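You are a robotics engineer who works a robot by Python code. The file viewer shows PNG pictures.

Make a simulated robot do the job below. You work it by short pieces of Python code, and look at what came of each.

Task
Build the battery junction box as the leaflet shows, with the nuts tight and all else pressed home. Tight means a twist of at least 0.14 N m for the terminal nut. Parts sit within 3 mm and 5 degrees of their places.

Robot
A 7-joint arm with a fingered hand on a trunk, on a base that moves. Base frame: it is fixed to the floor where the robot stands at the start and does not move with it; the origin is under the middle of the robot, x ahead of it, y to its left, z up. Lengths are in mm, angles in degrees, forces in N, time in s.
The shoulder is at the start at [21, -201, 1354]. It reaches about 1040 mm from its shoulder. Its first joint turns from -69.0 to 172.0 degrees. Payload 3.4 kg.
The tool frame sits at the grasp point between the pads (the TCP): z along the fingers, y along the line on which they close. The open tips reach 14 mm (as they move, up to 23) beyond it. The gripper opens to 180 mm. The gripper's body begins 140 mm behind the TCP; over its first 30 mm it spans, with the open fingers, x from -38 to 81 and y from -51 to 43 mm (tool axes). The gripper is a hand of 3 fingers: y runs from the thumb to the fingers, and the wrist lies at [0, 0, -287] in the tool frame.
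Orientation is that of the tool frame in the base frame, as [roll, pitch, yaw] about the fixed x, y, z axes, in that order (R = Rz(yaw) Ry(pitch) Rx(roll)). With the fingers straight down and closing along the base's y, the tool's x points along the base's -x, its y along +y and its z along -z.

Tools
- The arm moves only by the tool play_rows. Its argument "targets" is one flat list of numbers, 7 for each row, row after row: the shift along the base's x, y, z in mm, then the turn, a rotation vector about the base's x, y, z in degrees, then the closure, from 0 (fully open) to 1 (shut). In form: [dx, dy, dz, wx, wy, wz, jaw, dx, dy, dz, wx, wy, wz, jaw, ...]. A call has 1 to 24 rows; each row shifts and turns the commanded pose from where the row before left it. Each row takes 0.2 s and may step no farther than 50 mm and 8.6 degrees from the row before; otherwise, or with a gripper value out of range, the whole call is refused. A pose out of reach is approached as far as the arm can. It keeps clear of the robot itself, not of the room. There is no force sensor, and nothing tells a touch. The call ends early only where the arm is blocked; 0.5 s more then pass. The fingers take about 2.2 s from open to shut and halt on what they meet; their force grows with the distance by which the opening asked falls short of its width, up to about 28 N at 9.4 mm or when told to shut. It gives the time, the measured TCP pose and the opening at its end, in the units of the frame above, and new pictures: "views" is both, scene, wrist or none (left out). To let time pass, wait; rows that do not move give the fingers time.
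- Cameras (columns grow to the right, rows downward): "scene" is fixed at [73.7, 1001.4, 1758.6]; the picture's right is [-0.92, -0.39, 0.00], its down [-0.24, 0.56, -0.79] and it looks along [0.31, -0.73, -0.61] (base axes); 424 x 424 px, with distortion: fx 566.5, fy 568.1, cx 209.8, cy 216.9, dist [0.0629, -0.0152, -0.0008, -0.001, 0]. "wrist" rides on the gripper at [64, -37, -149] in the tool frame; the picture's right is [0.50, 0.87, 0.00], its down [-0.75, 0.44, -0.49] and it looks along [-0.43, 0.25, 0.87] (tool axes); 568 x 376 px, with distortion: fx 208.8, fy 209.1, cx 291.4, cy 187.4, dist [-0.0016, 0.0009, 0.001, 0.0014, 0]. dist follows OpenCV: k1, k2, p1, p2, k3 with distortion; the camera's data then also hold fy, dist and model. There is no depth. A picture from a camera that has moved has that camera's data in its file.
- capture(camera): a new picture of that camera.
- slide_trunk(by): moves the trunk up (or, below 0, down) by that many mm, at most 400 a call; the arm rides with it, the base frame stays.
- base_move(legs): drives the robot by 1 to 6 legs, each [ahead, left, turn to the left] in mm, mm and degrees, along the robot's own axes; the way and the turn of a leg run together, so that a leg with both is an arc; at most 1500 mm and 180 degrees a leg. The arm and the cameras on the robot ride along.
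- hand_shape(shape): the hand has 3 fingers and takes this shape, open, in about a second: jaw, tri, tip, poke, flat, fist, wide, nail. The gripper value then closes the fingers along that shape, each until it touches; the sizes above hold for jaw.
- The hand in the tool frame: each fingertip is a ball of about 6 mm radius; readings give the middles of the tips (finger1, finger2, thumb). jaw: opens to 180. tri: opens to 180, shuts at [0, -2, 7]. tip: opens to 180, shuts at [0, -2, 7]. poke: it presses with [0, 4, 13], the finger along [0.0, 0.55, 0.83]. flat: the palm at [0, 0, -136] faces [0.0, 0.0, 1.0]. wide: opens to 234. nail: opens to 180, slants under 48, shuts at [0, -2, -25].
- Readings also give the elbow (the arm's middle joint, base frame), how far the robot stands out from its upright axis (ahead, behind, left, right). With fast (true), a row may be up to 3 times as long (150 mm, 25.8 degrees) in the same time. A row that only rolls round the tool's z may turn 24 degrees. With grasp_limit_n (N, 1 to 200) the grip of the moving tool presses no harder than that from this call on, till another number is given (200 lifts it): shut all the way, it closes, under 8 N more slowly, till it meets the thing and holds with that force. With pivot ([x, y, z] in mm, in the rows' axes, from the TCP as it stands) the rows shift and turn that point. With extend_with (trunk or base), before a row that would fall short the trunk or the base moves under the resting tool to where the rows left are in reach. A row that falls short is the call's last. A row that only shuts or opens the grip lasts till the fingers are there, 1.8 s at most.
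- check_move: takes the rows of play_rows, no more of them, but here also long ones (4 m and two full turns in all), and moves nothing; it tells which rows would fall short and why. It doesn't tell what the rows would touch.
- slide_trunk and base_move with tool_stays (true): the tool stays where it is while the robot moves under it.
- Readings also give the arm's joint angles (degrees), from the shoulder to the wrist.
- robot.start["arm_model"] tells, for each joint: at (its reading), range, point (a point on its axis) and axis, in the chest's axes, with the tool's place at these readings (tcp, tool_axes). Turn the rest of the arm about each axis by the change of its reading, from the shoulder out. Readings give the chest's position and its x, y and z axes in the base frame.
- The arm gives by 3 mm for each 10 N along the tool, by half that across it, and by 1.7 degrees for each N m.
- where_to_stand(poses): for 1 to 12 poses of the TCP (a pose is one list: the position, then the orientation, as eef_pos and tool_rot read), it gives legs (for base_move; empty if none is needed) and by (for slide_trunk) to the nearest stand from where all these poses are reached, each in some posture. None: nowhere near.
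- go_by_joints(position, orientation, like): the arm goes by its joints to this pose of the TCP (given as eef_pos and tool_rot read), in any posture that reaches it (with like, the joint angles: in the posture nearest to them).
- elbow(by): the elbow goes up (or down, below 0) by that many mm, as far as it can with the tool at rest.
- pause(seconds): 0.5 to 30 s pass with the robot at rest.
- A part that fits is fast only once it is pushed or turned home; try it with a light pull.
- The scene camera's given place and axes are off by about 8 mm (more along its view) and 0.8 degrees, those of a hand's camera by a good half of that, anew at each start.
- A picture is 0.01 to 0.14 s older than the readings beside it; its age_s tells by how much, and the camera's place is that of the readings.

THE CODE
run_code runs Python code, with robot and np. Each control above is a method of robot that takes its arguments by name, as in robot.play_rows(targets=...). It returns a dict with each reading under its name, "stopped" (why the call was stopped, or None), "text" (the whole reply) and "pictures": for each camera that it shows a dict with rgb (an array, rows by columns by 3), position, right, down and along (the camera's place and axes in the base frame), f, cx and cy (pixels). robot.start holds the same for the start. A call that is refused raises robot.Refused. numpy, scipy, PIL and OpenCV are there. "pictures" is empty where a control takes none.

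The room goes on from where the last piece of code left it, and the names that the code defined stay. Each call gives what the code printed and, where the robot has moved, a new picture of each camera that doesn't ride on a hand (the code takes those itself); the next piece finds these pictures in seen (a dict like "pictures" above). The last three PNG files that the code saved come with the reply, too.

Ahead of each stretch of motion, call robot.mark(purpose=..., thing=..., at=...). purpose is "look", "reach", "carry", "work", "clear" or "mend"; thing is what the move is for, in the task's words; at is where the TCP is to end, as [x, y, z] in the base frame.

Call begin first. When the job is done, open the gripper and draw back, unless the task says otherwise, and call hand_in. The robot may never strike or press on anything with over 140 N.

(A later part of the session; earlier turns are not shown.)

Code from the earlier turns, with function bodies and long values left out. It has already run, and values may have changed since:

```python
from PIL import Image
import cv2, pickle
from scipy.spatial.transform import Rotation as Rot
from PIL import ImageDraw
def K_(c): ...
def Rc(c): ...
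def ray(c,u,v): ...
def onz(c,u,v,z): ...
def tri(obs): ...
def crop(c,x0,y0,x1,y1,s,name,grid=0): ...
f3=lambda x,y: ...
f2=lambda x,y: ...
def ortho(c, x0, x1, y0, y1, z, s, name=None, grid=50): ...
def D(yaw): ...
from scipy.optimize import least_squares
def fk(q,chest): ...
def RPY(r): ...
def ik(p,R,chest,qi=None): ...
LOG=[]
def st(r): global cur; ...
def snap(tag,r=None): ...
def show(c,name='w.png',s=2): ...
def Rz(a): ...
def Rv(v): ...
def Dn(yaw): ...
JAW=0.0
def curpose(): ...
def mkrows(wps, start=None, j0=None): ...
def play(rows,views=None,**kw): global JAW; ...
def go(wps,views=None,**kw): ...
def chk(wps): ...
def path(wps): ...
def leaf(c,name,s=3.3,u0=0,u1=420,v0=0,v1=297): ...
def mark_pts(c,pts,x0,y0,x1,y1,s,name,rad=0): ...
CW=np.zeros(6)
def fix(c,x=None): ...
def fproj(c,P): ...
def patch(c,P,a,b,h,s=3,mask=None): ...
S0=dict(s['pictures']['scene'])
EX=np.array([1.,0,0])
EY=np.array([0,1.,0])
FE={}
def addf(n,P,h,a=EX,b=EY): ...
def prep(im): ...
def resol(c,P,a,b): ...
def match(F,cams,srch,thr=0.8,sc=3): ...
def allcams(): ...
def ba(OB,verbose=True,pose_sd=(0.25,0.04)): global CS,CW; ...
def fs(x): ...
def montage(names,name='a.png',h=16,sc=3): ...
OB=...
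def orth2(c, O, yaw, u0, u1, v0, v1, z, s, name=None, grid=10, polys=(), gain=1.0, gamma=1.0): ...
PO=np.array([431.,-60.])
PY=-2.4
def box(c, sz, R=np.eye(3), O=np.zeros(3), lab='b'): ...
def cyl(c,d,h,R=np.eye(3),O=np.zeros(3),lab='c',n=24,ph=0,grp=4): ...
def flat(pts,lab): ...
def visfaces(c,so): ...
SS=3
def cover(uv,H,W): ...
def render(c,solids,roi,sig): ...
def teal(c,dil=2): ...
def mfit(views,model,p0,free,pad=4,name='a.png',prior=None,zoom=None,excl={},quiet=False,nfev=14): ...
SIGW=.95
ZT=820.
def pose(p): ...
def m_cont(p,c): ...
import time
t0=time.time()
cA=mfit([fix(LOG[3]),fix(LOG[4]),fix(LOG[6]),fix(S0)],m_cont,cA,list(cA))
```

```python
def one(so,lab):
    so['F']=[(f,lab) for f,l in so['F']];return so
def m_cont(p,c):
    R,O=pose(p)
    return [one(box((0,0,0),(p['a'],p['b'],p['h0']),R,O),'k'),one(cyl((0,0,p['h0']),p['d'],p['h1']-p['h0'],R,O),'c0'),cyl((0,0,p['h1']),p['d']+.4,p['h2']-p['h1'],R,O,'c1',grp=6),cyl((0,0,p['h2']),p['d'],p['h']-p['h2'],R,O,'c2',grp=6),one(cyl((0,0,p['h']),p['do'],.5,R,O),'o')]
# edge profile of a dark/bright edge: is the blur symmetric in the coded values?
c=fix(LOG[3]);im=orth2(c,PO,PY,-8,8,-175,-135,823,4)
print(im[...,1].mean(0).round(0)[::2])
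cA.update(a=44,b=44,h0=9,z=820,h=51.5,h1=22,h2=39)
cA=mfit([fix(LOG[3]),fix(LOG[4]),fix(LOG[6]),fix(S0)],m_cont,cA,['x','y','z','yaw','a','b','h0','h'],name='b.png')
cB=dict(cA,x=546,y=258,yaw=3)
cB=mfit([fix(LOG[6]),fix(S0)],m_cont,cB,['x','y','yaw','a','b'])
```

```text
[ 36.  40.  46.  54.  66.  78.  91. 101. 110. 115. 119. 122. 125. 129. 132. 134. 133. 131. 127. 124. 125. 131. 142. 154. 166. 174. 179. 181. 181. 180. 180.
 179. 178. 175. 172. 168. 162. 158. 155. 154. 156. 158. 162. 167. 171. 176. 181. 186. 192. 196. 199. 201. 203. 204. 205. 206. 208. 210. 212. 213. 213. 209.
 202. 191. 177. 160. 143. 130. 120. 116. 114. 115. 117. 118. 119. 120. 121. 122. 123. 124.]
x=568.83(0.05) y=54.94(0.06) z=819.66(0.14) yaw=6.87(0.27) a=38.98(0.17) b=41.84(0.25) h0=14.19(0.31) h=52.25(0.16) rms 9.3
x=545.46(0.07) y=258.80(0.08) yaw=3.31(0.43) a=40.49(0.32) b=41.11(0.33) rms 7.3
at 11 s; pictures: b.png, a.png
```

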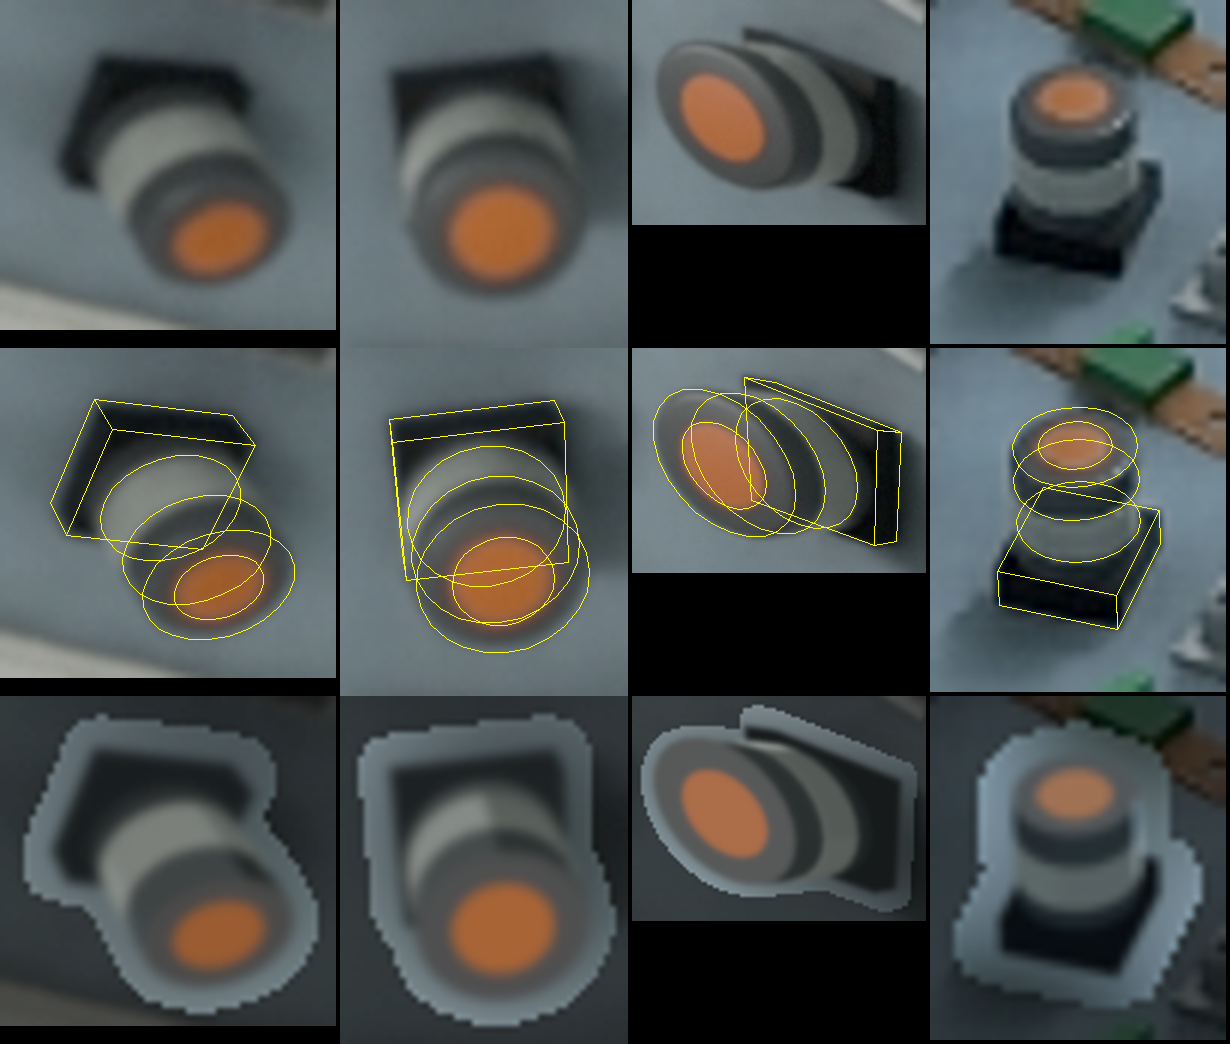

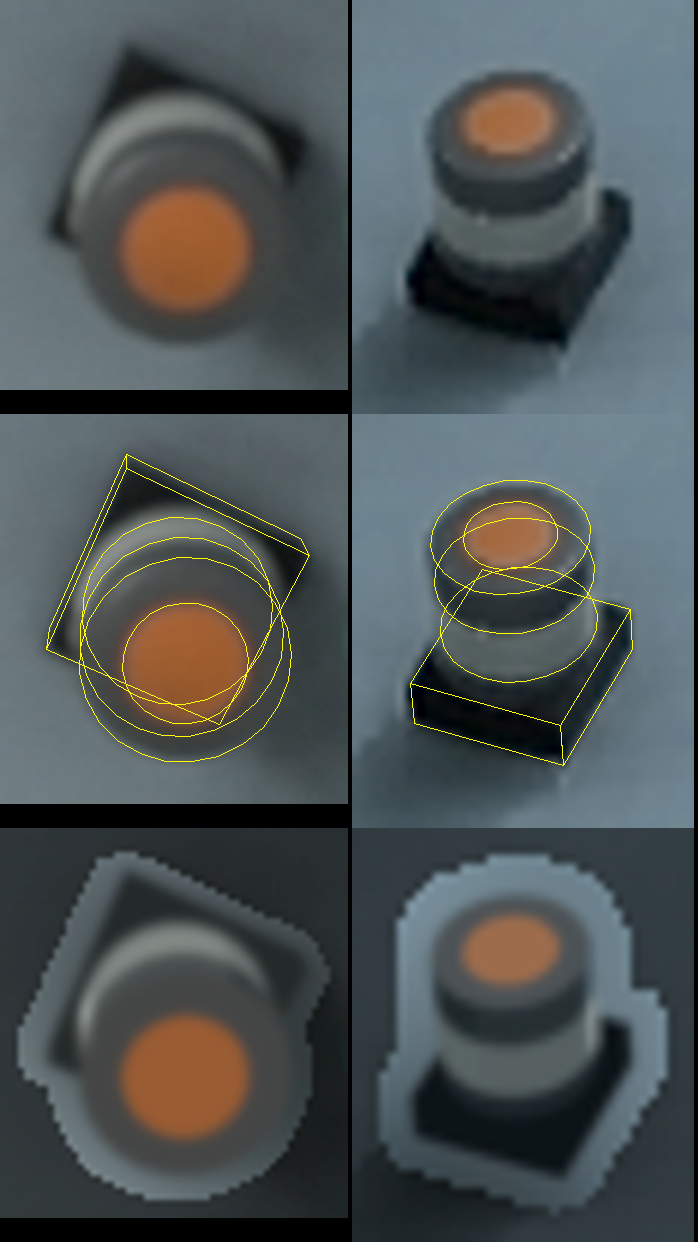

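```python
GAM=2.2;SIGS=.45
def mfit(views,model,p0,free,pad=4,name='a.png',prior=None,zoom=None,excl={},quiet=False,nfev=14,useteal=True):
    global LASTRMS
    p=dict(p0);info=[]
    for vi,c in enumerate(views):
        wr=c['rgb'].shape[1]==568;so=model(p,c);uv=np.concatenate([fproj(c,s_['V']) for s_ in so]);H,W=c['rgb'].shape[:2]
        x0,y0=np.maximum(np.floor(uv.min(0))-pad-2,0).astype(int);x1,y1=np.minimum(np.ceil(uv.max(0))+pad+3,[W,H]).astype(int)
        roi=(x0,y0,x1,y1);sig=SIGW if wr else SIGS
        tot=sum(v for l,v in render(c,[s_ for s_ in so if not s_.get('aux')],roi,sig).items())
        m=cv2.dilate((tot>.3).astype('u1'),cv2.getStructuringElement(cv2.MORPH_ELLIPSE,(2*pad+1,2*pad+1)))>0
        if useteal: m&=teal(c)[y0:y1,x0:x1]==0
        if 'fmask' in c: m&=c['fmask'][y0:y1,x0:x1]==0
        for poly in excl.get(vi,[]):
            e=np.zeros((H,W),'u1');cv2.fillPoly(e,[np.array(poly).round().astype(np.int32)],1);m&=e[y0:y1,x0:x1]==0
        yy,xx=np.nonzero(m);xx=(xx-xx.mean())/30;yy=(yy-yy.mean())/30
        Y=c['rgb'][y0:y1,x0:x1][m].astype(float);Yl=(Y/100)**GAM;wt=100/GAM*(np.maximum(Y,25)/100)**(1-GAM)
        info.append((c,roi,sig,m,np.stack([np.ones_like(xx),xx,yy,xx*yy,xx*xx,yy*yy],1),Y,Yl,wt))
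    def ev(p,full=False):
        res=[];ims=[]
        for c,roi,sig,m,B,Y,Yl,wt in info:
            Ls=render(c,model(p,c),roi,sig);A=np.stack([v[m] for v in Ls.values()],1);bg=1-A.sum(1,keepdims=True)
            A=np.c_[A,B*bg];pr=np.zeros_like(Y)
            for ch in range(3):
                Aw=A*wt[:,ch:ch+1];mu=np.median(Yl[:,ch])
                co=np.linalg.solve(Aw.T@Aw+30*np.eye(A.shape[1]),Aw.T@((Yl[:,ch]-mu)*wt[:,ch]));pr[:,ch]=A@co+mu
            res.append(((pr-Yl)*wt).ravel()/6);ims.append(100*np.maximum(pr,0)**(1/GAM))
        if prior: res.append(np.array([(p[k]-v[0])/v[1]*5 for k,v in prior.items()]))
        return ims if full else np.concatenate(res)
    def f(x): return ev({**p,**dict(zip(free,x))})
    def jac(x): return np.stack([(f(x+.15*e)-f(x-.15*e))/.3 for e in np.eye(len(x))],1)
    if free:
        x00=np.array([p[k] for k in free],float)
        r=least_squares(lambda d:f(x00+d),np.zeros(len(free)),lambda d:jac(x00+d),loss='soft_l1',f_scale=1.5,max_nfev=nfev,xtol=1e-3,ftol=1e-4)
        p.update(zip(free,[float(v) for v in x00+r.x]));sd=np.sqrt(np.diag(np.linalg.pinv(r.jac.T@r.jac)))*4;LASTRMS=6*np.sqrt(np.mean(r.fun**2))
        if not quiet: print(' '.join('%s=%.2f(%.2f)'%(k,p[k],e) for k,e in zip(free,sd)),'rms %.2f'%LASTRMS)
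    if name:
        tiles=[]
        for (c,roi,sig,m,*_),im in zip(info,ev(p,True)):
            x0,y0,x1,y1=roi;z=zoom or max(2,int(min(330/(y1-y0),min(700,1500/len(views))/(x1-x0))));a=c['rgb'][y0:y1,x0:x1];b=a//3;b[m]=np.clip(im,0,255)
            g=lambda a:Image.fromarray((255*(a/255.)**.7).astype('u1')).resize(((x1-x0)*z,(y1-y0)*z),Image.BICUBIC)
            I=g(a);d=ImageDraw.Draw(I)
            for so in model(p,c):
                uv=(fproj(c,so['V'])-[x0-.5,y0-.5])*z
                for f_,l in visfaces(c,so):
                    if len(so['V'])>20 and len(f_)==4: continue
                    d.line([tuple(q) for q in uv[f_+f_[:1]]],fill=(255,255,0))
            tiles.append((g(a),I,g(b)))
        if len(tiles)==1:
            t=tiles[0];T=Image.new('RGB',(3*t[0].width,t[0].height))
            for i in range(3): T.paste(t[i],(i*t[0].width,0))
        else:
            T=Image.new('RGB',(sum(t[0].width+4 for t in tiles),3*max(t[0].height for t in tiles)));x=0
            for t in tiles:
                for i in range(3): T.paste(t[i],(x,i*T.height//3))
                x+=t[0].width+4
        T.save(name)
    return p
def m_pk(p,c):
    R,O=pose(p);a,b,t,h=p['a'],p['b'],p['t'],p['h']
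    return [one(box(cc,sz,R,O),'k') for cc,sz in (((a/2+t/2,0,0),(t,b+2*t,h)),((-a/2-t/2,0,0),(t,b+2*t,h)),((0,b/2+t/2,0),(a,t,h)),((0,-b/2-t/2,0),(a,t,h)))]
def PL(u,v,z=0): return np.r_[PO+(Rz(PY)@[u,v,0])[:2],z]
def toPL(x,y): return (Rz(-PY)@[x-PO[0],y-PO[1],0])[:2]
P=PL(2,80);pk=dict(x=P[0],y=P[1],z=824,yaw=PY,a=14.5,b=47,t=2,h=6)
for GAM in (1,2.2):
  for SIGW in (.8,1.0,1.2):
    print(GAM,SIGW,end=' ');mfit([fix(LOG[3]),fix(LOG[4])],m_pk,pk,['x','y','z','a','b','t','h'],name=None,pad=3)
```

```text
1 0.8 x=436.29(0.04) y=20.17(0.08) z=825.07(0.37) a=13.55(0.16) b=45.34(0.20) t=2.65(0.13) h=7.10(0.56) rms 6.76
1 1.0 x=436.29(0.04) y=20.21(0.08) z=825.23(0.37) a=13.81(0.18) b=45.62(0.21) t=2.39(0.15) h=6.58(0.59) rms 6.37
1 1.2 x=436.30(0.04) y=20.27(0.09) z=825.64(0.39) a=13.98(0.20) b=45.80(0.24) t=2.22(0.17) h=5.57(0.64) rms 6.20
2.2 0.8 x=436.29(0.04) y=20.29(0.09) z=824.55(0.41) a=12.63(0.17) b=44.24(0.20) t=3.53(0.13) h=7.89(0.62) rms 7.19
2.2 1.0 x=436.29(0.04) y=20.33(0.09) z=824.53(0.42) a=12.51(0.18) b=44.13(0.21) t=3.66(0.14) h=7.72(0.64) rms 6.78
2.2 1.2 x=436.29(0.05) y=20.39(0.09) z=824.71(0.43) a=12.39(0.19) b=44.06(0.23) t=3.80(0.16) h=7.14(0.67) rms 6.62
at 11 s; pictures: none, as the robot has not moved
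```

```python
GAM=1;SIGW=1.25
PK={}
for n,(u,v,a,b) in dict(cL=(45.2,108.2,45,45),cR=(45,51,45,45),blue=(54.2,-1,30,30),yel=(14.7,-5,16,50),pur=(2,80,14,46),cube=(-4,-108.5,16,21)).items():
    P=PL(u,v);pk=dict(x=P[0],y=P[1],z=825,yaw=PY,a=a,b=b,t=2.4,h=7)
    print(n,end=' ');PK[n]=mfit([fix(LOG[3]),fix(LOG[4])] if n not in('cL','cR') else [fix(LOG[4])],m_pk,pk,['x','y','yaw','a','b','h'],name='a.png' if n=='cL' else None,pad=2);print('    ',toPL(PK[n]['x'],PK[n]['y']).round(2).tolist())
cA=mfit([fix(LOG[3]),fix(LOG[4]),fix(LOG[6]),fix(S0)],m_cont,cA,['x','y','z','yaw','a','b','h0','h','d'],name=None)
cB=mfit([fix(LOG[6]),fix(S0)],m_cont,dict(cA,x=545.5,y=258.8,yaw=3),['x','y','yaw','a','b'],name=None)
```

```text
cL x=480.05(0.15) y=46.33(0.12) yaw=-2.58(0.24) a=44.14(0.19) b=44.56(0.22) h=8.19(1.39) rms 5.85
     [44.55, 108.29]
cR x=477.27(0.10) y=-9.62(0.08) yaw=-2.42(0.19) a=43.88(0.13) b=44.17(0.16) h=8.79(0.89) rms 11.11
     [44.12, 52.28]
blue x=484.35(0.07) y=-61.95(0.05) yaw=-2.30(0.27) a=29.49(0.13) b=29.77(0.11) h=8.36(0.31) rms 9.95
     [53.38, 0.29]
yel x=445.21(0.04) y=-65.58(0.08) yaw=-2.65(0.15) a=15.74(0.07) b=50.43(0.16) h=6.31(0.51) rms 10.26
     [14.43, -4.98]
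pur x=436.31(0.04) y=20.41(0.09) yaw=-2.72(0.18) a=13.83(0.09) b=45.53(0.16) h=6.21(0.41) rms 6.08
     [1.94, 80.56]
cube x=422.38(0.04) y=-166.78(0.07) yaw=-2.51(0.26) a=15.34(0.07) b=21.75(0.10) h=8.27(0.20) rms 11.45
     [-4.14, -107.05]
x=568.82(0.05) y=54.88(0.06) z=819.19(0.16) yaw=6.34(0.25) a=38.70(0.19) b=42.01(0.27) h0=15.09(0.33) h=52.70(0.18) d=38.79(0.11) rms 8.86
x=545.44(0.08) y=258.79(0.08) yaw=2.86(0.43) a=40.13(0.32) b=40.87(0.34) rms 7.16
at 11 s; pictures: a.png
```

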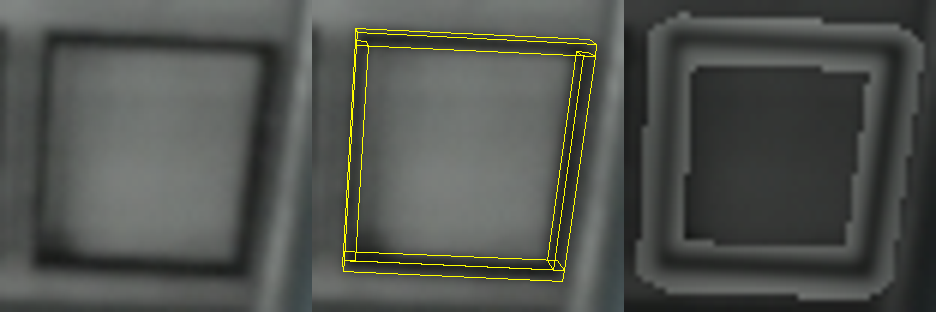

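```python
def jg(g): return float(np.clip(1-g/177.5,0,1))
r=go([([545.4,258.8,895],None,jg(58)),([545.4,258.8,859],None,jg(56),20)],'wrist');c=snap('at contB',r);show(c)
cB2=mfit([fix(c)],m_cont,cB,['x','y','yaw'])
```

```text
t 12.9 pos [545.1, 260.4, 858.8] rot [179.7, 0.2, 178.0] gap 56.1 stop None q [66.3, 15.4, -80.3, 96.3, 66.2, -94.8, -9.9]
   tips [[29.9, 16.7, 7.2], [-30.2, 17.2, 7.2], [0.1, -35.1, 6.7]]
pic 7 at contB [ 480.   224.9 1009. ]
x=546.68(0.06) y=257.95(0.05) yaw=3.58(0.34) rms 7.21
at 13 s; pictures: scene, w.png, a.png
```

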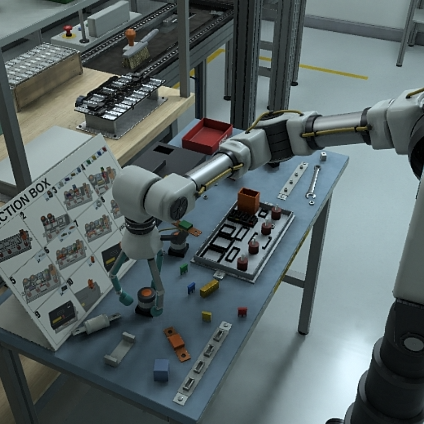

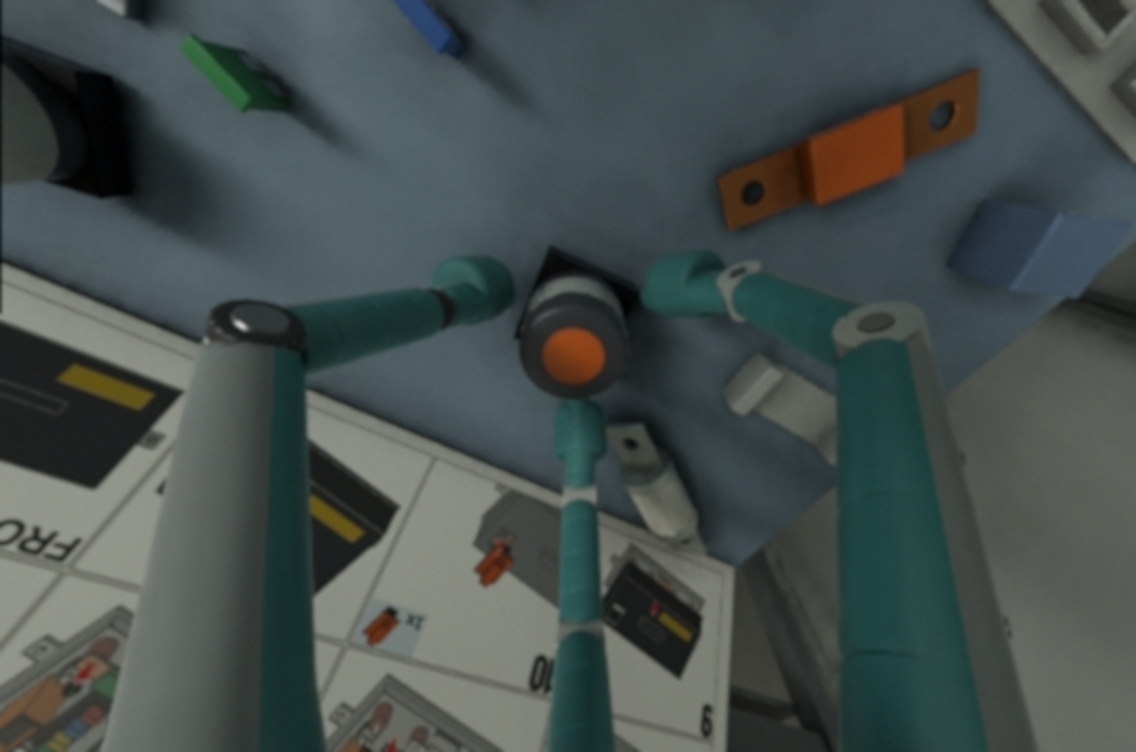

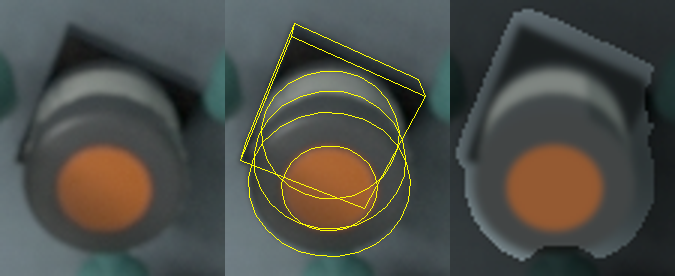

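```python
r=go([([546.3,258.3,859],None,jg(46)),([546.3,258.3,859],None,1.0)],'wrist');c=snap('grip contB',r)
def totool(c,P): return RPY(c['rot']).T@(np.array(P)-c['eef'])
cB3=mfit([fix(c)],m_cont,cB2,['x','y','yaw']);print(totool(c,[cB3['x'],cB3['y'],cB3['z']]))
robot.mark(purpose='carry',thing='contactor',at=[480,46.3,864])
p,R=curpose()
Rp=Dn(178-5.7)
r=go([(p+[0,0,25],None,None,25),([535,230,912],None,None),([482,70,912],Rp,None),([480,46.3,890],Rp,None,25)],'wrist');c=snap('contB over pocket',r);show(c)
```

```text
t 14.3 pos [547.4, 257.5, 860.5] rot [179.7, 0.3, 177.9] gap 35.7 stop None q [66.3, 15.6, -80.2, 96.2, 66.2, -94.7, -10.1]
   tips [[19.7, 12.2, 6.8], [-19.0, 10.3, 6.7], [0.5, -22.0, 6.8]]
pic 8 grip contB [ 480.8  221.7 1008.5]
x=545.78(0.08) y=256.69(0.06) yaw=4.48(0.39) rms 7.33
[ 1.8 -1.1 41.3]
t 16.7 pos [478.8, 45.4, 889.8] rot [-179.8, -0.3, 172.4] gap 36.4 stop None q [61.6, 47.5, -73.5, 123.5, 70.5, -96.3, -10.0]
   tips [[20.7, 13.0, 7.0], [-18.0, 11.2, 6.4], [0.0, -22.1, 6.2]]
pic 9 contB over pocket [ 410.8   17.9 1038.7]
at 17 s; pictures: scene, a.png, w.png
```

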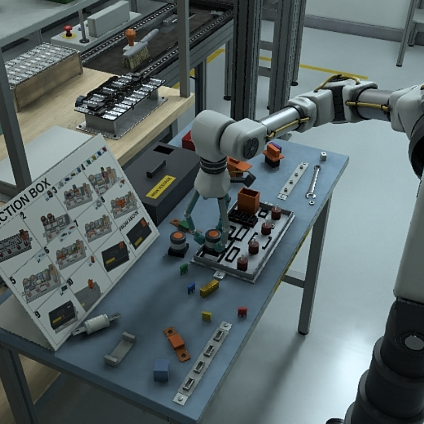

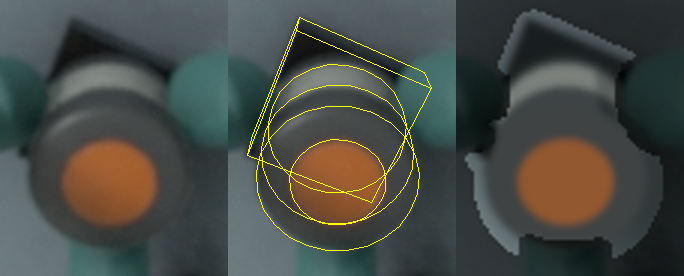

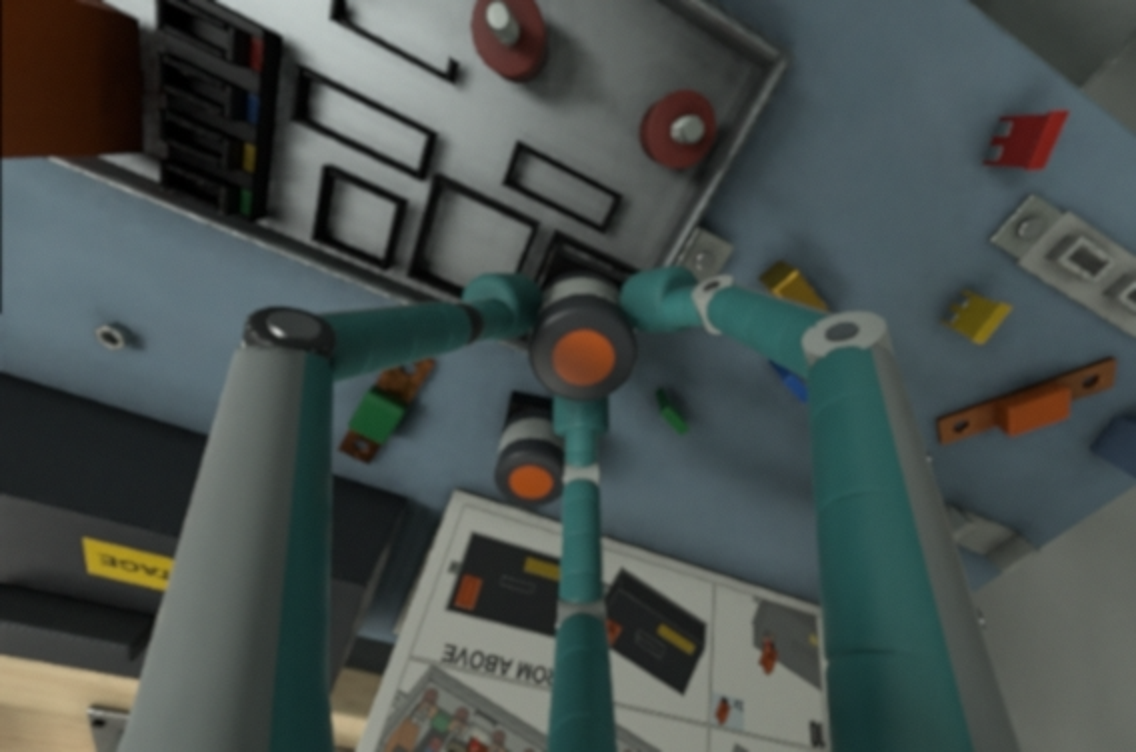

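```python
FE['orB']['until']=7
def rematch(srs=(4,3),thr=.7,verbose=False,sel=None,pose_sd=(.5,.08)):
    global OB
    for it,sr in enumerate(srs):
        cams=allcams()
        if sel is not None: cams={k:v for k,v in cams.items() if k in sel or k=='S'}
        OB={n:match(F,{k:c for k,c in cams.items() if (k=='S' and F.get('from',0)==0) or (k!='S' and F.get('from',0)<=k<=F.get('until',999))},sr,thr) for n,F in FE.items()}
        x=ba(OB,verbose and it==len(srs)-1,pose_sd)
    return x
for i,(u,v) in enumerate([(-19,20),(-19,-21),(-58,20),(-58,-21),(2,103),(2,57),(15,20),(15,-30),(38,14),(38,-15),(22,74),(22,30)]):
    addf('pc%d'%i,PL(u,v,828),9)
    FE['pc%d'%i]['until']=12
for n in ('pk4',): FE[n]['until']=6
FE['bh2']['P']=np.array([415,345,823.]);FE['fh1']['P']=np.array([595,318,835.])
x=rematch(verbose=True)
keys=sorted({k for n in OB if len(OB[n])>1 for k in OB[n] if k!='S'})
for j,k in enumerate(keys): print(k,x[12+6*j:18+6*j].round(2).tolist())
```

```text
CW [-0.24, 2.49, 6.48, -0.54, 0.44, 0.2] sd [1.32, 0.94, 0.78, 0.1, 0.08, 0.09]
CS [4.48, 5.31, -10.69, -0.28, -0.37, -0.15]
CW [-0.27, 2.45, 6.52, -0.53, 0.44, 0.21] sd [1.34, 0.96, 0.78, 0.11, 0.08, 0.09]
CS [4.01, 5.74, -11.15, -0.26, -0.35, -0.15]
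tabR [ 422.8 -218.8  826.1] 3:0.1 1:0.2 2:0.1 4:0.1
tabL [442.3  99.8 823.6] 4:0.0 S:0.0
hole1 [556.9 -28.4 821.9] 4:0.1 3:0.1
hole2 [631.2 -40.1 822.2] 4:0.1 1:0.2 2:0.2 3:0.2 9:0.5
nut2 [ 602.4 -179.2  825.9] 9:0.1 3:0.3 4:0.0 S:0.1
nut3 [ 600.  -251.9  823.5] 1:0.2 0:0.4 2:0.3
nut1 [ 309.9 -273.9  824.9] 2:0.0 0:0.3 1:0.2 S:0.3
orA [572.5  56.  872.4] 4:0.1 1:0.1 2:0.1 3:0.2 6:0.1 9:0.3 S:0.2
orB [546.5 258.5 872.3] 7:0.2 6:0.2 S:0.1
cube [ 341.8 -518.   841.4] 2:0.2 0:0.1 1:0.1
stripb [ 405.3 -273.3  821.4] 3:0.1 4:0.1 S:0.2
bh1 [469.7 303.7 823.4] 7:0.2 4:0.2 6:0.1 8:0.1 9:0.1 S:0.2
bh2 [413.8 346.1 821.1] 7:0.0 6:0.0 8:0.0
ring [ 338.9 -456.2  835.2] 2:0.0 1:0.0
open [ 321.2 -302.2  822.1] 1:0.1 0:0.1 2:0.1
pk1 [437.7  21.4 827.7] 9:0.2 1:0.0 2:0.1 3:0.2 4:0.2 S:0.3
pk2 [446.5 -64.9 827.2] 9:0.1 0:0.1 1:0.1 2:0.2 3:0.1 4:0.3 S:0.5
pk3 [486.  -63.2 829.5] 9:0.1 0:0.1 1:0.1 2:0.1 3:0.1 4:0.2 S:0.1
pk4 [481.2  50.5 830. ] 4:0.1 1:0.2 2:0.1 3:0.3
pk5 [475.3 -10.4 830.6] 3:0.2 0:0.1 1:0.1 2:0.0 4:0.7 9:0.2 S:0.1
pk6 [ 420.8 -167.7  828.5] 3:0.4 0:0.3 1:0.3 2:0.3 4:0.2 S:0.1
shunt [595.8 -31.8 828.9] 6:0.0 S:0.0
bus [441.2 322.7 830.3] 7:0.1 6:0.1 8:0.1
label [700.4 -68.4 890.1] 4:0.0 S:0.1
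label2 [ 693.6 -150.8  889.3] 3:0.1 0:0.2 4:0.2 9:0.1
lhole [ 786.7 -256.9  888.6] 3:0.1 1:0.1 2:0.1
lf0 [664.7  78.3 863.7] 4:0.1 1:0.4 2:0.3 3:0.1 9:0.3 S:0.3
lf1 [668.2 179.1 859. ] 7:0.5 4:0.3 6:0.4 9:0.2 S:0.3
lf2 [709.6  71.3 942.6] 3:0.1 0:0.2 1:0.1 2:0.0 4:0.1 5:0.0 S:0.1
lf3 [717.1 175.6 946.2] 4:0.1 1:0.1 2:0.0 5:0.0 S:0.0
lf4 [ 751.9   60.3 1017.5] 5:0.1 1:0.1 S:0.1
lf5 [ 757.5  166.1 1018. ] 5:0.0 1:0.1 S:0.1
lf6 [716.8 272.9 937.5] 6:0.0 2:0.1 5:0.0 S:0.0
lf7 [722.1 370.8 938.3] 6:0.0 S:0.0
lf8 [679.  378.7 861.4] 7:0.1 6:0.2 8:0.1 S:0.1
lf10 [735.1 116.8 983.1] 5:0.0 1:0.1 4:0.0 S:0.1
lf11 [735.3 222.9 974.9] 6:0.0 S:0.1
lf12 [693.4 127.8 908.5] 4:0.2 1:0.0 2:0.1 3:0.1 S:0.1
lf13 [694.3 226.1 900.3] 6:0.2 1:0.2 2:0.2 7:0.1 8:0.1 S:0.1
fh1 [592.7 316.5 837.1] 7:0.2 6:0.2 8:0.1 S:0.0
pc0 [414.5 -38.7 827.7] 4:0.1 0:0.3 1:0.1 2:0.0 3:0.1 9:0.0 S:0.2
pc1 [413.1 -79.8 828.4] 3:0.1 0:0.3 1:0.2 2:0.4 4:0.2 S:0.3
pc2 [376.3 -36.8 827.7] 3:0.1 1:0.2 2:0.2 S:0.1
pc3 [374.5 -78.1 827.5] 3:0.2 0:0.2 1:0.1 2:0.1 S:0.2
pc4 [438.1  41.5 828.1] 9:0.3 1:0.3 2:0.2 3:0.2 4:0.3 S:0.2
pc5 [436.   -3.8 828.5] 9:0.2 0:0.2 1:0.2 2:0.3 3:0.4 4:0.0 S:0.2
pc6 [447.7 -40.9 828.6] 9:0.1 0:0.2 1:0.1 2:0.1 3:0.1 4:0.1 S:0.1
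pc7 [445.4 -90.7 828.6] 9:0.2 3:0.5 4:0.4 S:0.1
pc8 [470.3 -47.7 829. ] 9:0.1 0:0.4 1:0.2 2:0.2 3:0.0 4:0.1 S:0.2
pc9 [468.6 -75.9 829.4] 9:0.2 0:0.2 1:0.2 2:0.2 3:0.2 4:0.4 S:0.1
pc10 [456.7  12.4 829.4] 9:0.2 1:0.3 2:0.2 3:0.3 4:0.2
pc11 [455.6 -32.  829.9] 9:0.1 0:0.1 1:0.1 2:0.1 3:0.1 4:0.2
0 [-0.21, -0.02, 0.1, 0.01, -0.05, 0.0]
1 [0.27, 0.43, -0.06, -0.03, 0.05, -0.02]
2 [0.15, -0.5, 0.11, 0.06, -0.01, -0.04]
3 [-0.17, 0.62, -0.18, -0.0, 0.03, 0.03]
4 [0.26, -0.02, -0.17, -0.1, 0.03, 0.03]
5 [-0.48, -0.08, 0.1, 0.0, -0.05, -0.02]
6 [-0.52, -0.15, 0.56, 0.01, -0.04, 0.02]
7 [0.24, -0.53, -0.52, 0.03, -0.03, 0.03]
8 [0.78, 0.65, -0.04, -0.04, 0.06, 0.04]
9 [-0.23, -0.19, 0.18, 0.04, 0.02, -0.09]
at 17 s; pictures: none, as the robot has not moved
```

```python
DX={}
def keepdx(x):
    keys=sorted({k for n in OB if len(OB[n])>1 for k in OB[n] if k!='S'})
    for j,k in enumerate(keys): DX[k]=x[12+6*j:18+6*j].copy()
keepdx(x)
def cam(k):
    if k=='S': return fix(S0)
    k%=len(LOG);return fix(LOG[k],CW+DX.get(k,0))
PKV=dict(cL=[4],cR=[4,9],blue=[3,4,9],yel=[3,4,9],pur=[3,4,9],cube=[3,4])
for n in PK:
    print(n,end=' ');PK[n]=mfit([cam(k) for k in PKV[n]],m_pk,dict(PK[n],x=PK[n]['x']+1),['x','y','yaw','a','b','h']+(['z'] if len(PKV[n])>2 else []),name='a.png' if n=='pur' else None,pad=2);print('    ',toPL(PK[n]['x'],PK[n]['y']).round(2).tolist())
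def carry_est(part,c_old,c_new):
    # the part's pose rides with the tool from one picture to the next
    R0=Rc(c_old);R1=Rc(c_new);R,O=pose(part);T=R1.T@R0
    O2=c_new['position']+T@(O-c_old['position']);R2=T@R
    yaw=np.degrees(np.arctan2(R2[1,0],R2[0,0]));rv=Rot.from_matrix(Rz(-yaw)@R2).as_rotvec(degrees=True)
    return dict(part,x=O2[0],y=O2[1],z=O2[2],yaw=yaw,rx=rv[0],ry=rv[1])
g8=mfit([cam(8)],m_cont,cB3,['x','y','yaw'],name=None)
e=carry_est(g8,cam(8),cam(9));print({k:round(e[k],2) for k in ('x','y','z','yaw','rx','ry')})
h=mfit([cam(9)],m_cont,e,['x','y','yaw'],pad=2,name='b.png')
crop(LOG[9],240,95,350,215,8,'c.png')
```

```text
cL x=481.47(0.16) y=46.31(0.12) yaw=-2.61(0.24) a=44.14(0.18) b=44.48(0.22) h=9.08(1.43) rms 5.92
     [45.98, 108.33]
cR x=478.72(0.06) y=-9.71(0.05) yaw=-2.30(0.11) a=43.97(0.08) b=44.22(0.10) h=8.81(0.40) rms 12.03
     [45.58, 52.25]
blue x=485.84(0.05) y=-62.01(0.05) yaw=-2.46(0.16) a=29.71(0.07) b=29.57(0.07) h=7.51(0.27) z=825.66(0.20) rms 12.37
     [54.87, 0.29]
yel x=446.69(0.03) y=-65.50(0.08) yaw=-2.51(0.07) a=15.96(0.03) b=50.00(0.10) h=6.82(0.29) z=824.66(0.25) rms 11.77
     [15.91, -4.83]
pur x=437.84(0.03) y=20.53(0.06) yaw=-2.84(0.10) a=13.81(0.05) b=45.65(0.11) h=4.96(0.60) z=825.92(0.37) rms 8.34
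     [3.47, 80.75]
cube x=423.74(0.04) y=-166.78(0.07) yaw=-2.35(0.25) a=15.41(0.08) b=21.69(0.10) h=8.19(0.21) rms 11.53
     [-2.78, -106.99]
x=546.88(0.07) y=258.16(0.06) yaw=4.69(0.13) rms 7.21
{'x': np.float64(478.31), 'y': np.float64(44.87), 'z': np.float64(847.96), 'yaw': np.float64(-0.84), 'rx': np.float64(-0.55), 'ry': np.float64(0.47)}
x=478.99(0.08) y=45.68(0.07) yaw=3.43(0.65) rms 9.37
at 17 s; pictures: a.png, b.png, c.png
```

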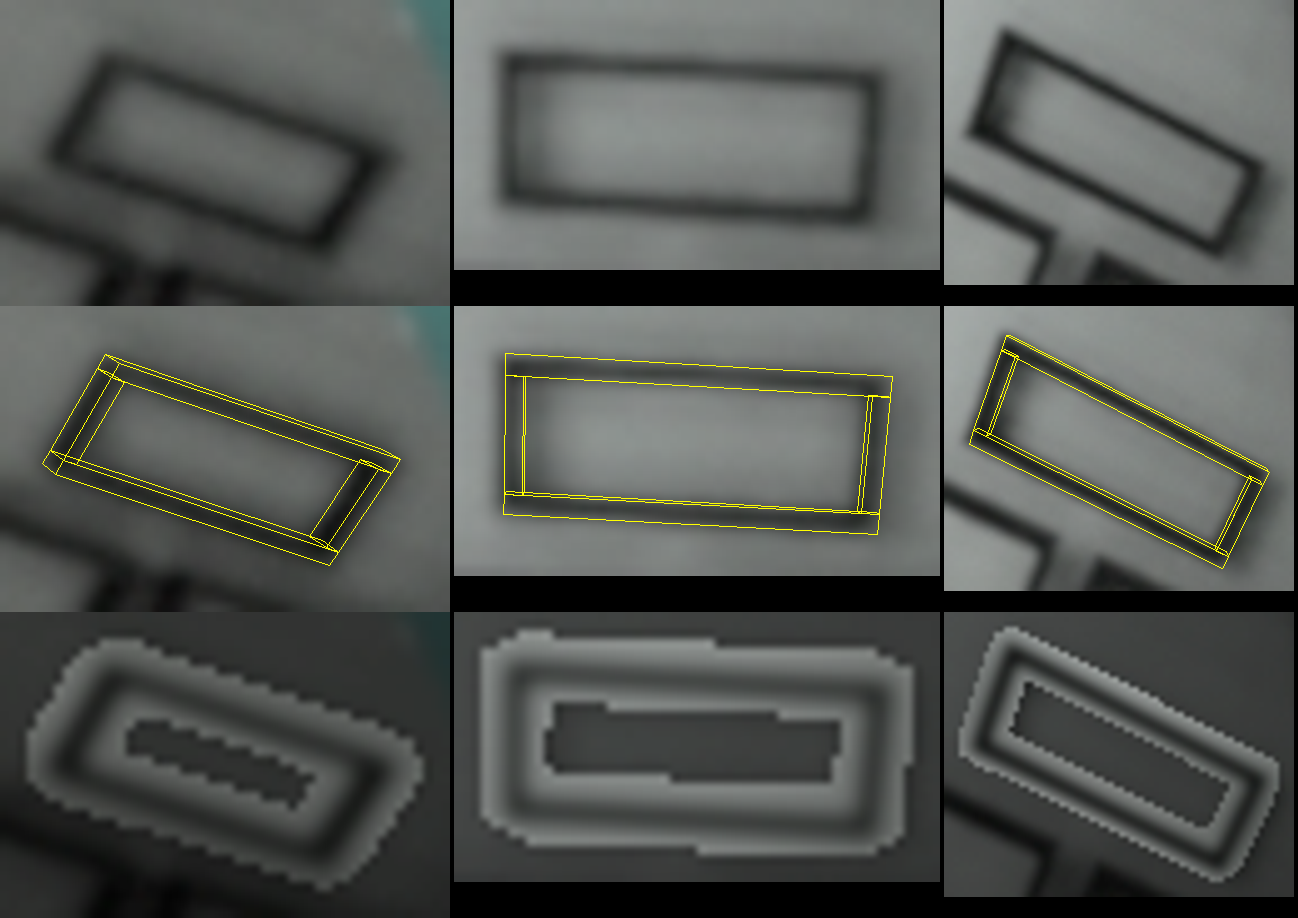

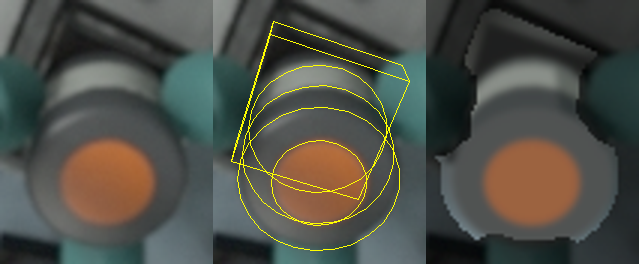

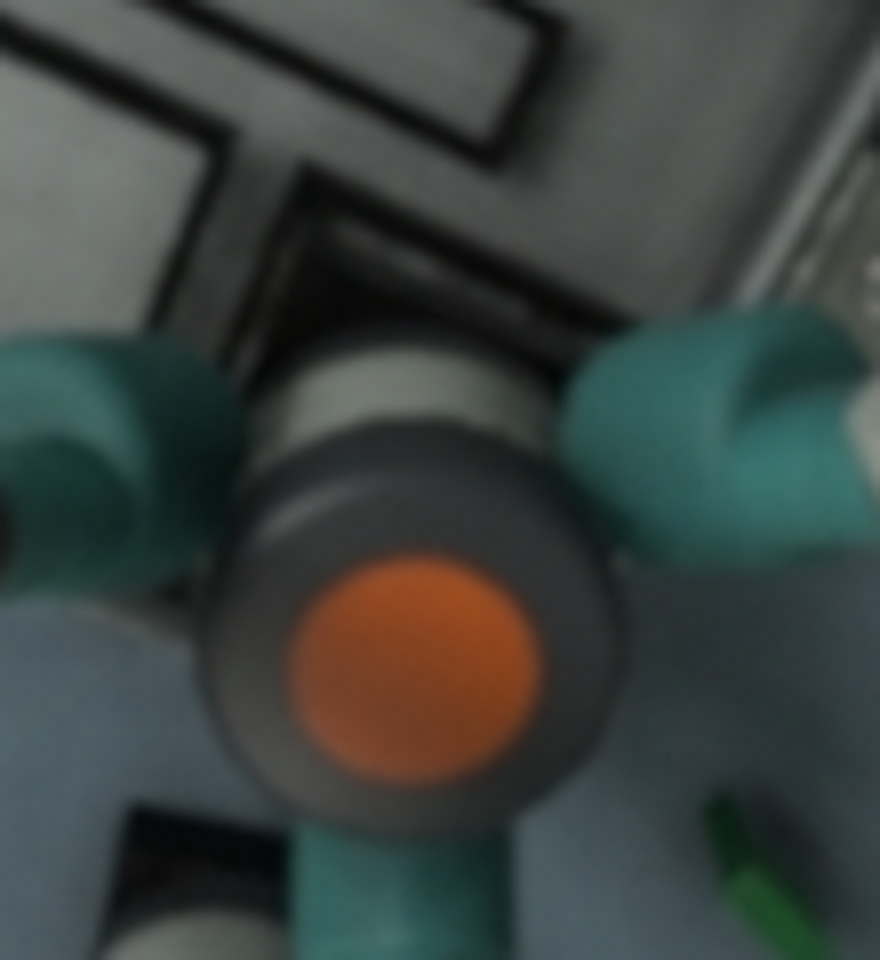

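```python
def aux(ls,lab=None):
    for so in ls:
        so['aux']=True
        if lab: so['F']=[(f,lab) for f,l in so['F']]
    return ls
cB=mfit([cam(6),cam(7),cam('S')],m_cont,cB2,['x','y','yaw','a','b','h0','h1','h2','h','d','do'],name='a.png',pad=3)
g8=mfit([cam(8)],m_cont,cB,['x','y','yaw'],name=None,pad=3)
e=carry_est(g8,cam(8),cam(9))
mm=lambda p,c:aux(m_pk(PK['cL'],c),'pk')+m_cont(p,c)
h=mfit([cam(9)],mm,e,['x','y','yaw'],pad=4,name='b.png',zoom=6)
h2=mfit([cam(9)],mm,e,['x','y','yaw','rx','ry'],pad=4,name='c.png',zoom=6)
```

```text
x=546.97(0.08) y=258.26(0.05) yaw=2.82(0.26) a=39.45(0.24) b=41.23(0.22) h0=16.76(0.52) h1=23.28(0.48) h2=38.88(0.31) h=51.13(0.20) d=39.70(0.13) do=22.20(0.12) rms 6.77
x=547.19(0.07) y=258.41(0.06) yaw=3.74(0.44) rms 6.96
x=479.27(0.08) y=45.93(0.07) yaw=-0.22(0.10) rms 9.28
x=479.58(0.20) y=45.36(0.18) yaw=-1.38(0.65) rx=-1.35(0.23) ry=0.04(0.26) rms 9.24
at 17 s; pictures: a.png, b.png, c.png
```

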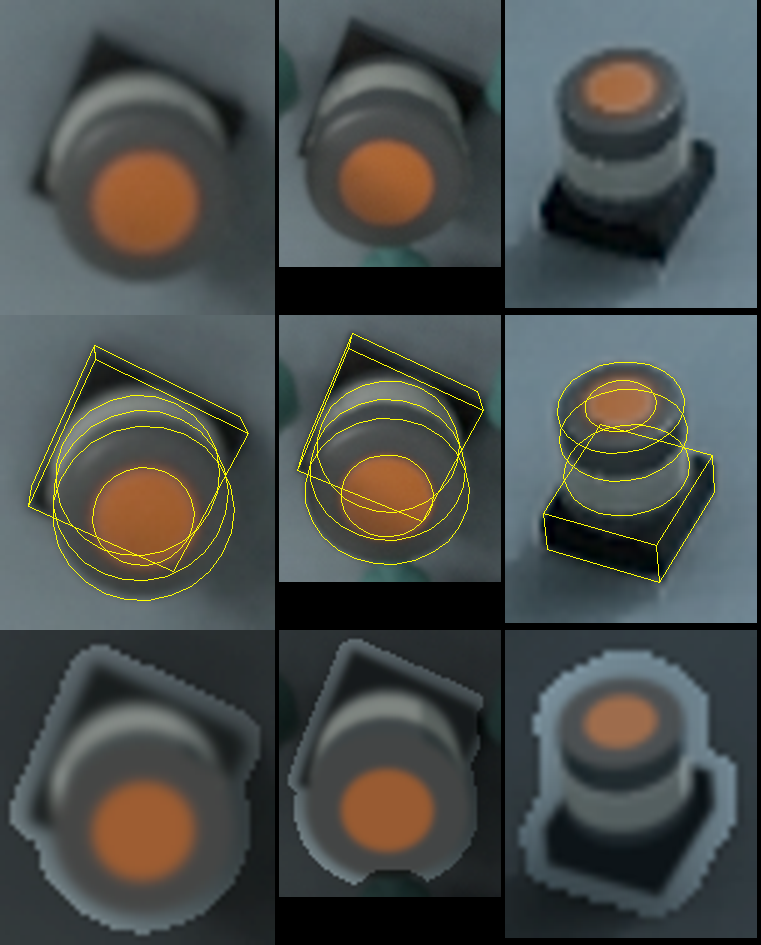

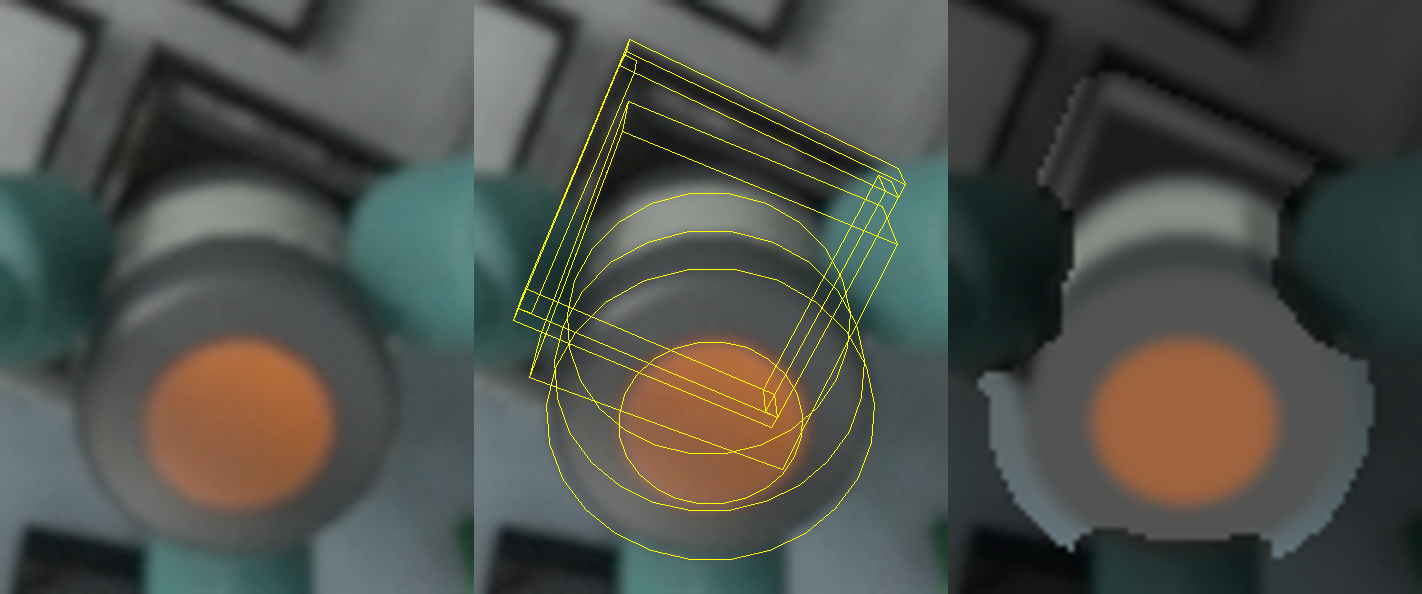

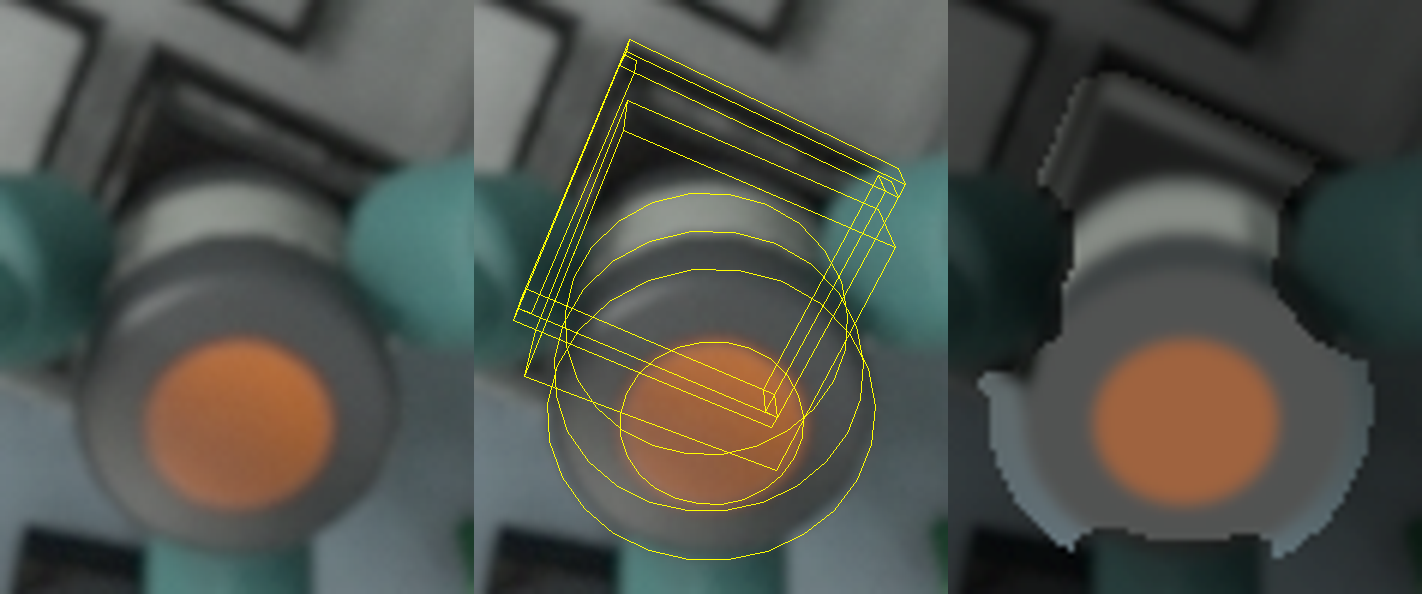

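```python
def rel(*steps,views='wrist',**kw):
    # each step: (dx,dy,dz[,dyaw[,jaw[,n]]]) from the commanded pose
    rows=[];j=JAW
    for s_ in steps:
        s_=list(s_)+[0,None,None][len(s_)-3:];d=np.array(s_[:3],float);w=np.array(s_[3],float) if np.ndim(s_[3]) else np.array([0,0,s_[3]],float)
        j2=j if s_[4] is None else s_[4];n=s_[5] or int(max(1,np.ceil(np.linalg.norm(d)/45),np.ceil(np.linalg.norm(w)/8.3)))
        rows+=[list(d/n)+list(w/n)+[j+(j2-j)*(i+1)/n] for i in range(n)];j=j2
    return play(rows,views,**kw)
def ego(a,b,z=826,excl=70):
    # motion of the camera between two nearby pictures, from the fixed surroundings
    ca=cam(a);g=lambda c:cv2.cvtColor(c['rgb'],cv2.COLOR_RGB2GRAY).astype('f4')
    def nrm(x):
        x=np.log(x+10);return np.clip(128+250*(cv2.GaussianBlur(x,(0,0),.8)-cv2.GaussianBlur(x,(0,0),8)),0,255).astype('u1')
    A,B=nrm(g(LOG[a])),nrm(g(LOG[b]));m=(1-np.maximum(teal(LOG[a],9),teal(LOG[b],9))).astype('u1')
    m[150:,:175]=0;m[150:,400:]=0;m[235:]=0;m[:6]=0;m[:,:8]=0;m[:,-8:]=0;cv2.circle(m,(290,168),int(excl*.6),0,-1)
    pa=cv2.goodFeaturesToTrack(A,250,.03,6,mask=m,blockSize=7);pb,ok,err=cv2.calcOpticalFlowPyrLK(A,B,pa,None,winSize=(15,15),maxLevel=2)
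    ok=ok[:,0]>0;pa=pa[ok,0];pb=pb[ok,0];P=np.array([onz(ca,u,v,z) for u,v in pa]);k=(P[:,0]>300)&(P[:,0]<650);P=P[k];pb=pb[k]
    Rt=Rc(ca);tcp=LOG[a]['eef']
    def f(x):
        Q=Rv(x[3:]);d=dict(ca);d['position']=tcp+x[:3]+Q@(ca['position']-tcp);d['right'],d['down'],d['along']=Rt@Q.T
        return np.r_[(fproj(d,P)-pb).ravel()/.15,x[3:5]/.5]
    r=least_squares(f,np.zeros(6),loss='cauchy');print('ego %d->%d'%(a%len(LOG),b%len(LOG)),'TCP shift',r.x[:3].round(2).tolist(),'turn',r.x[3:].round(2).tolist(),'n',len(P),'med %.2f'%(np.median(abs(r.fun))*.15));return r.x
r=rel((1.9,.7,-12,-1),(0,0,-11.5,0,None,3));c=snap('contB in',r);show(c);ego(9,10)
```

```text
t 17.7 pos [480.9, 46.0, 865.7] rot [-179.8, -0.3, 171.4] gap 37.2 stop None q [59.7, 46.9, -74.6, 121.7, 68.0, -94.3, -10.0]
   tips [[20.0, 11.2, 6.8], [-18.2, 11.5, 5.6], [0.2, -22.8, 5.6]]
pic 10 contB in [ 412.6   20.1 1016. ]
ego 9->10 TCP shift [2.72, 0.28, -23.74] turn [0.4, -0.31, -0.96] n 146 med 0.94
at 18 s; pictures: scene, w.png
```

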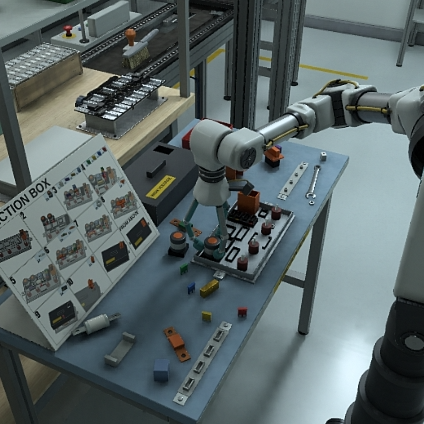

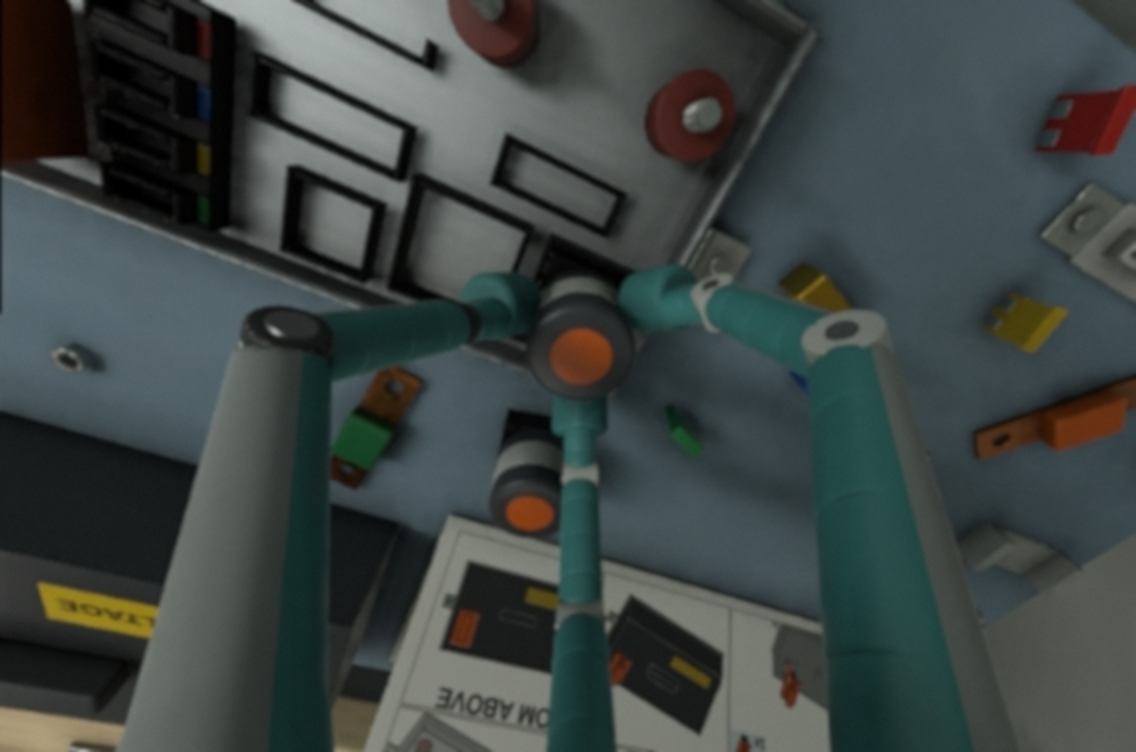

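```python
robot.mark(purpose='work',thing='contactor',at=[481,46,864])
r=rel((0,0,-7,0,None,3),(0,0,0));c=snap('contB pressed',r);ego(10,11)
crop(LOG[10],230,100,350,215,5,'a.png');crop(LOG[11],230,100,350,215,5,'b.png')
```

```text
t 18.8 pos [482.0, 47.5, 864.1] rot [-179.9, -0.2, 171.3] gap 37.8 stop None q [59.4, 46.7, -74.6, 121.2, 67.7, -94.0, -10.3]
   tips [[19.6, 11.4, 6.0], [-17.4, 10.3, 5.8], [0.4, -24.0, 5.9]]
pic 11 contB pressed [ 412.9   18.8 1013.8]
ego 10->11 TCP shift [0.15, 0.59, -2.11] turn [0.08, -0.12, -0.11] n 136 med 0.11
at 19 s; pictures: scene, a.png, b.png
```

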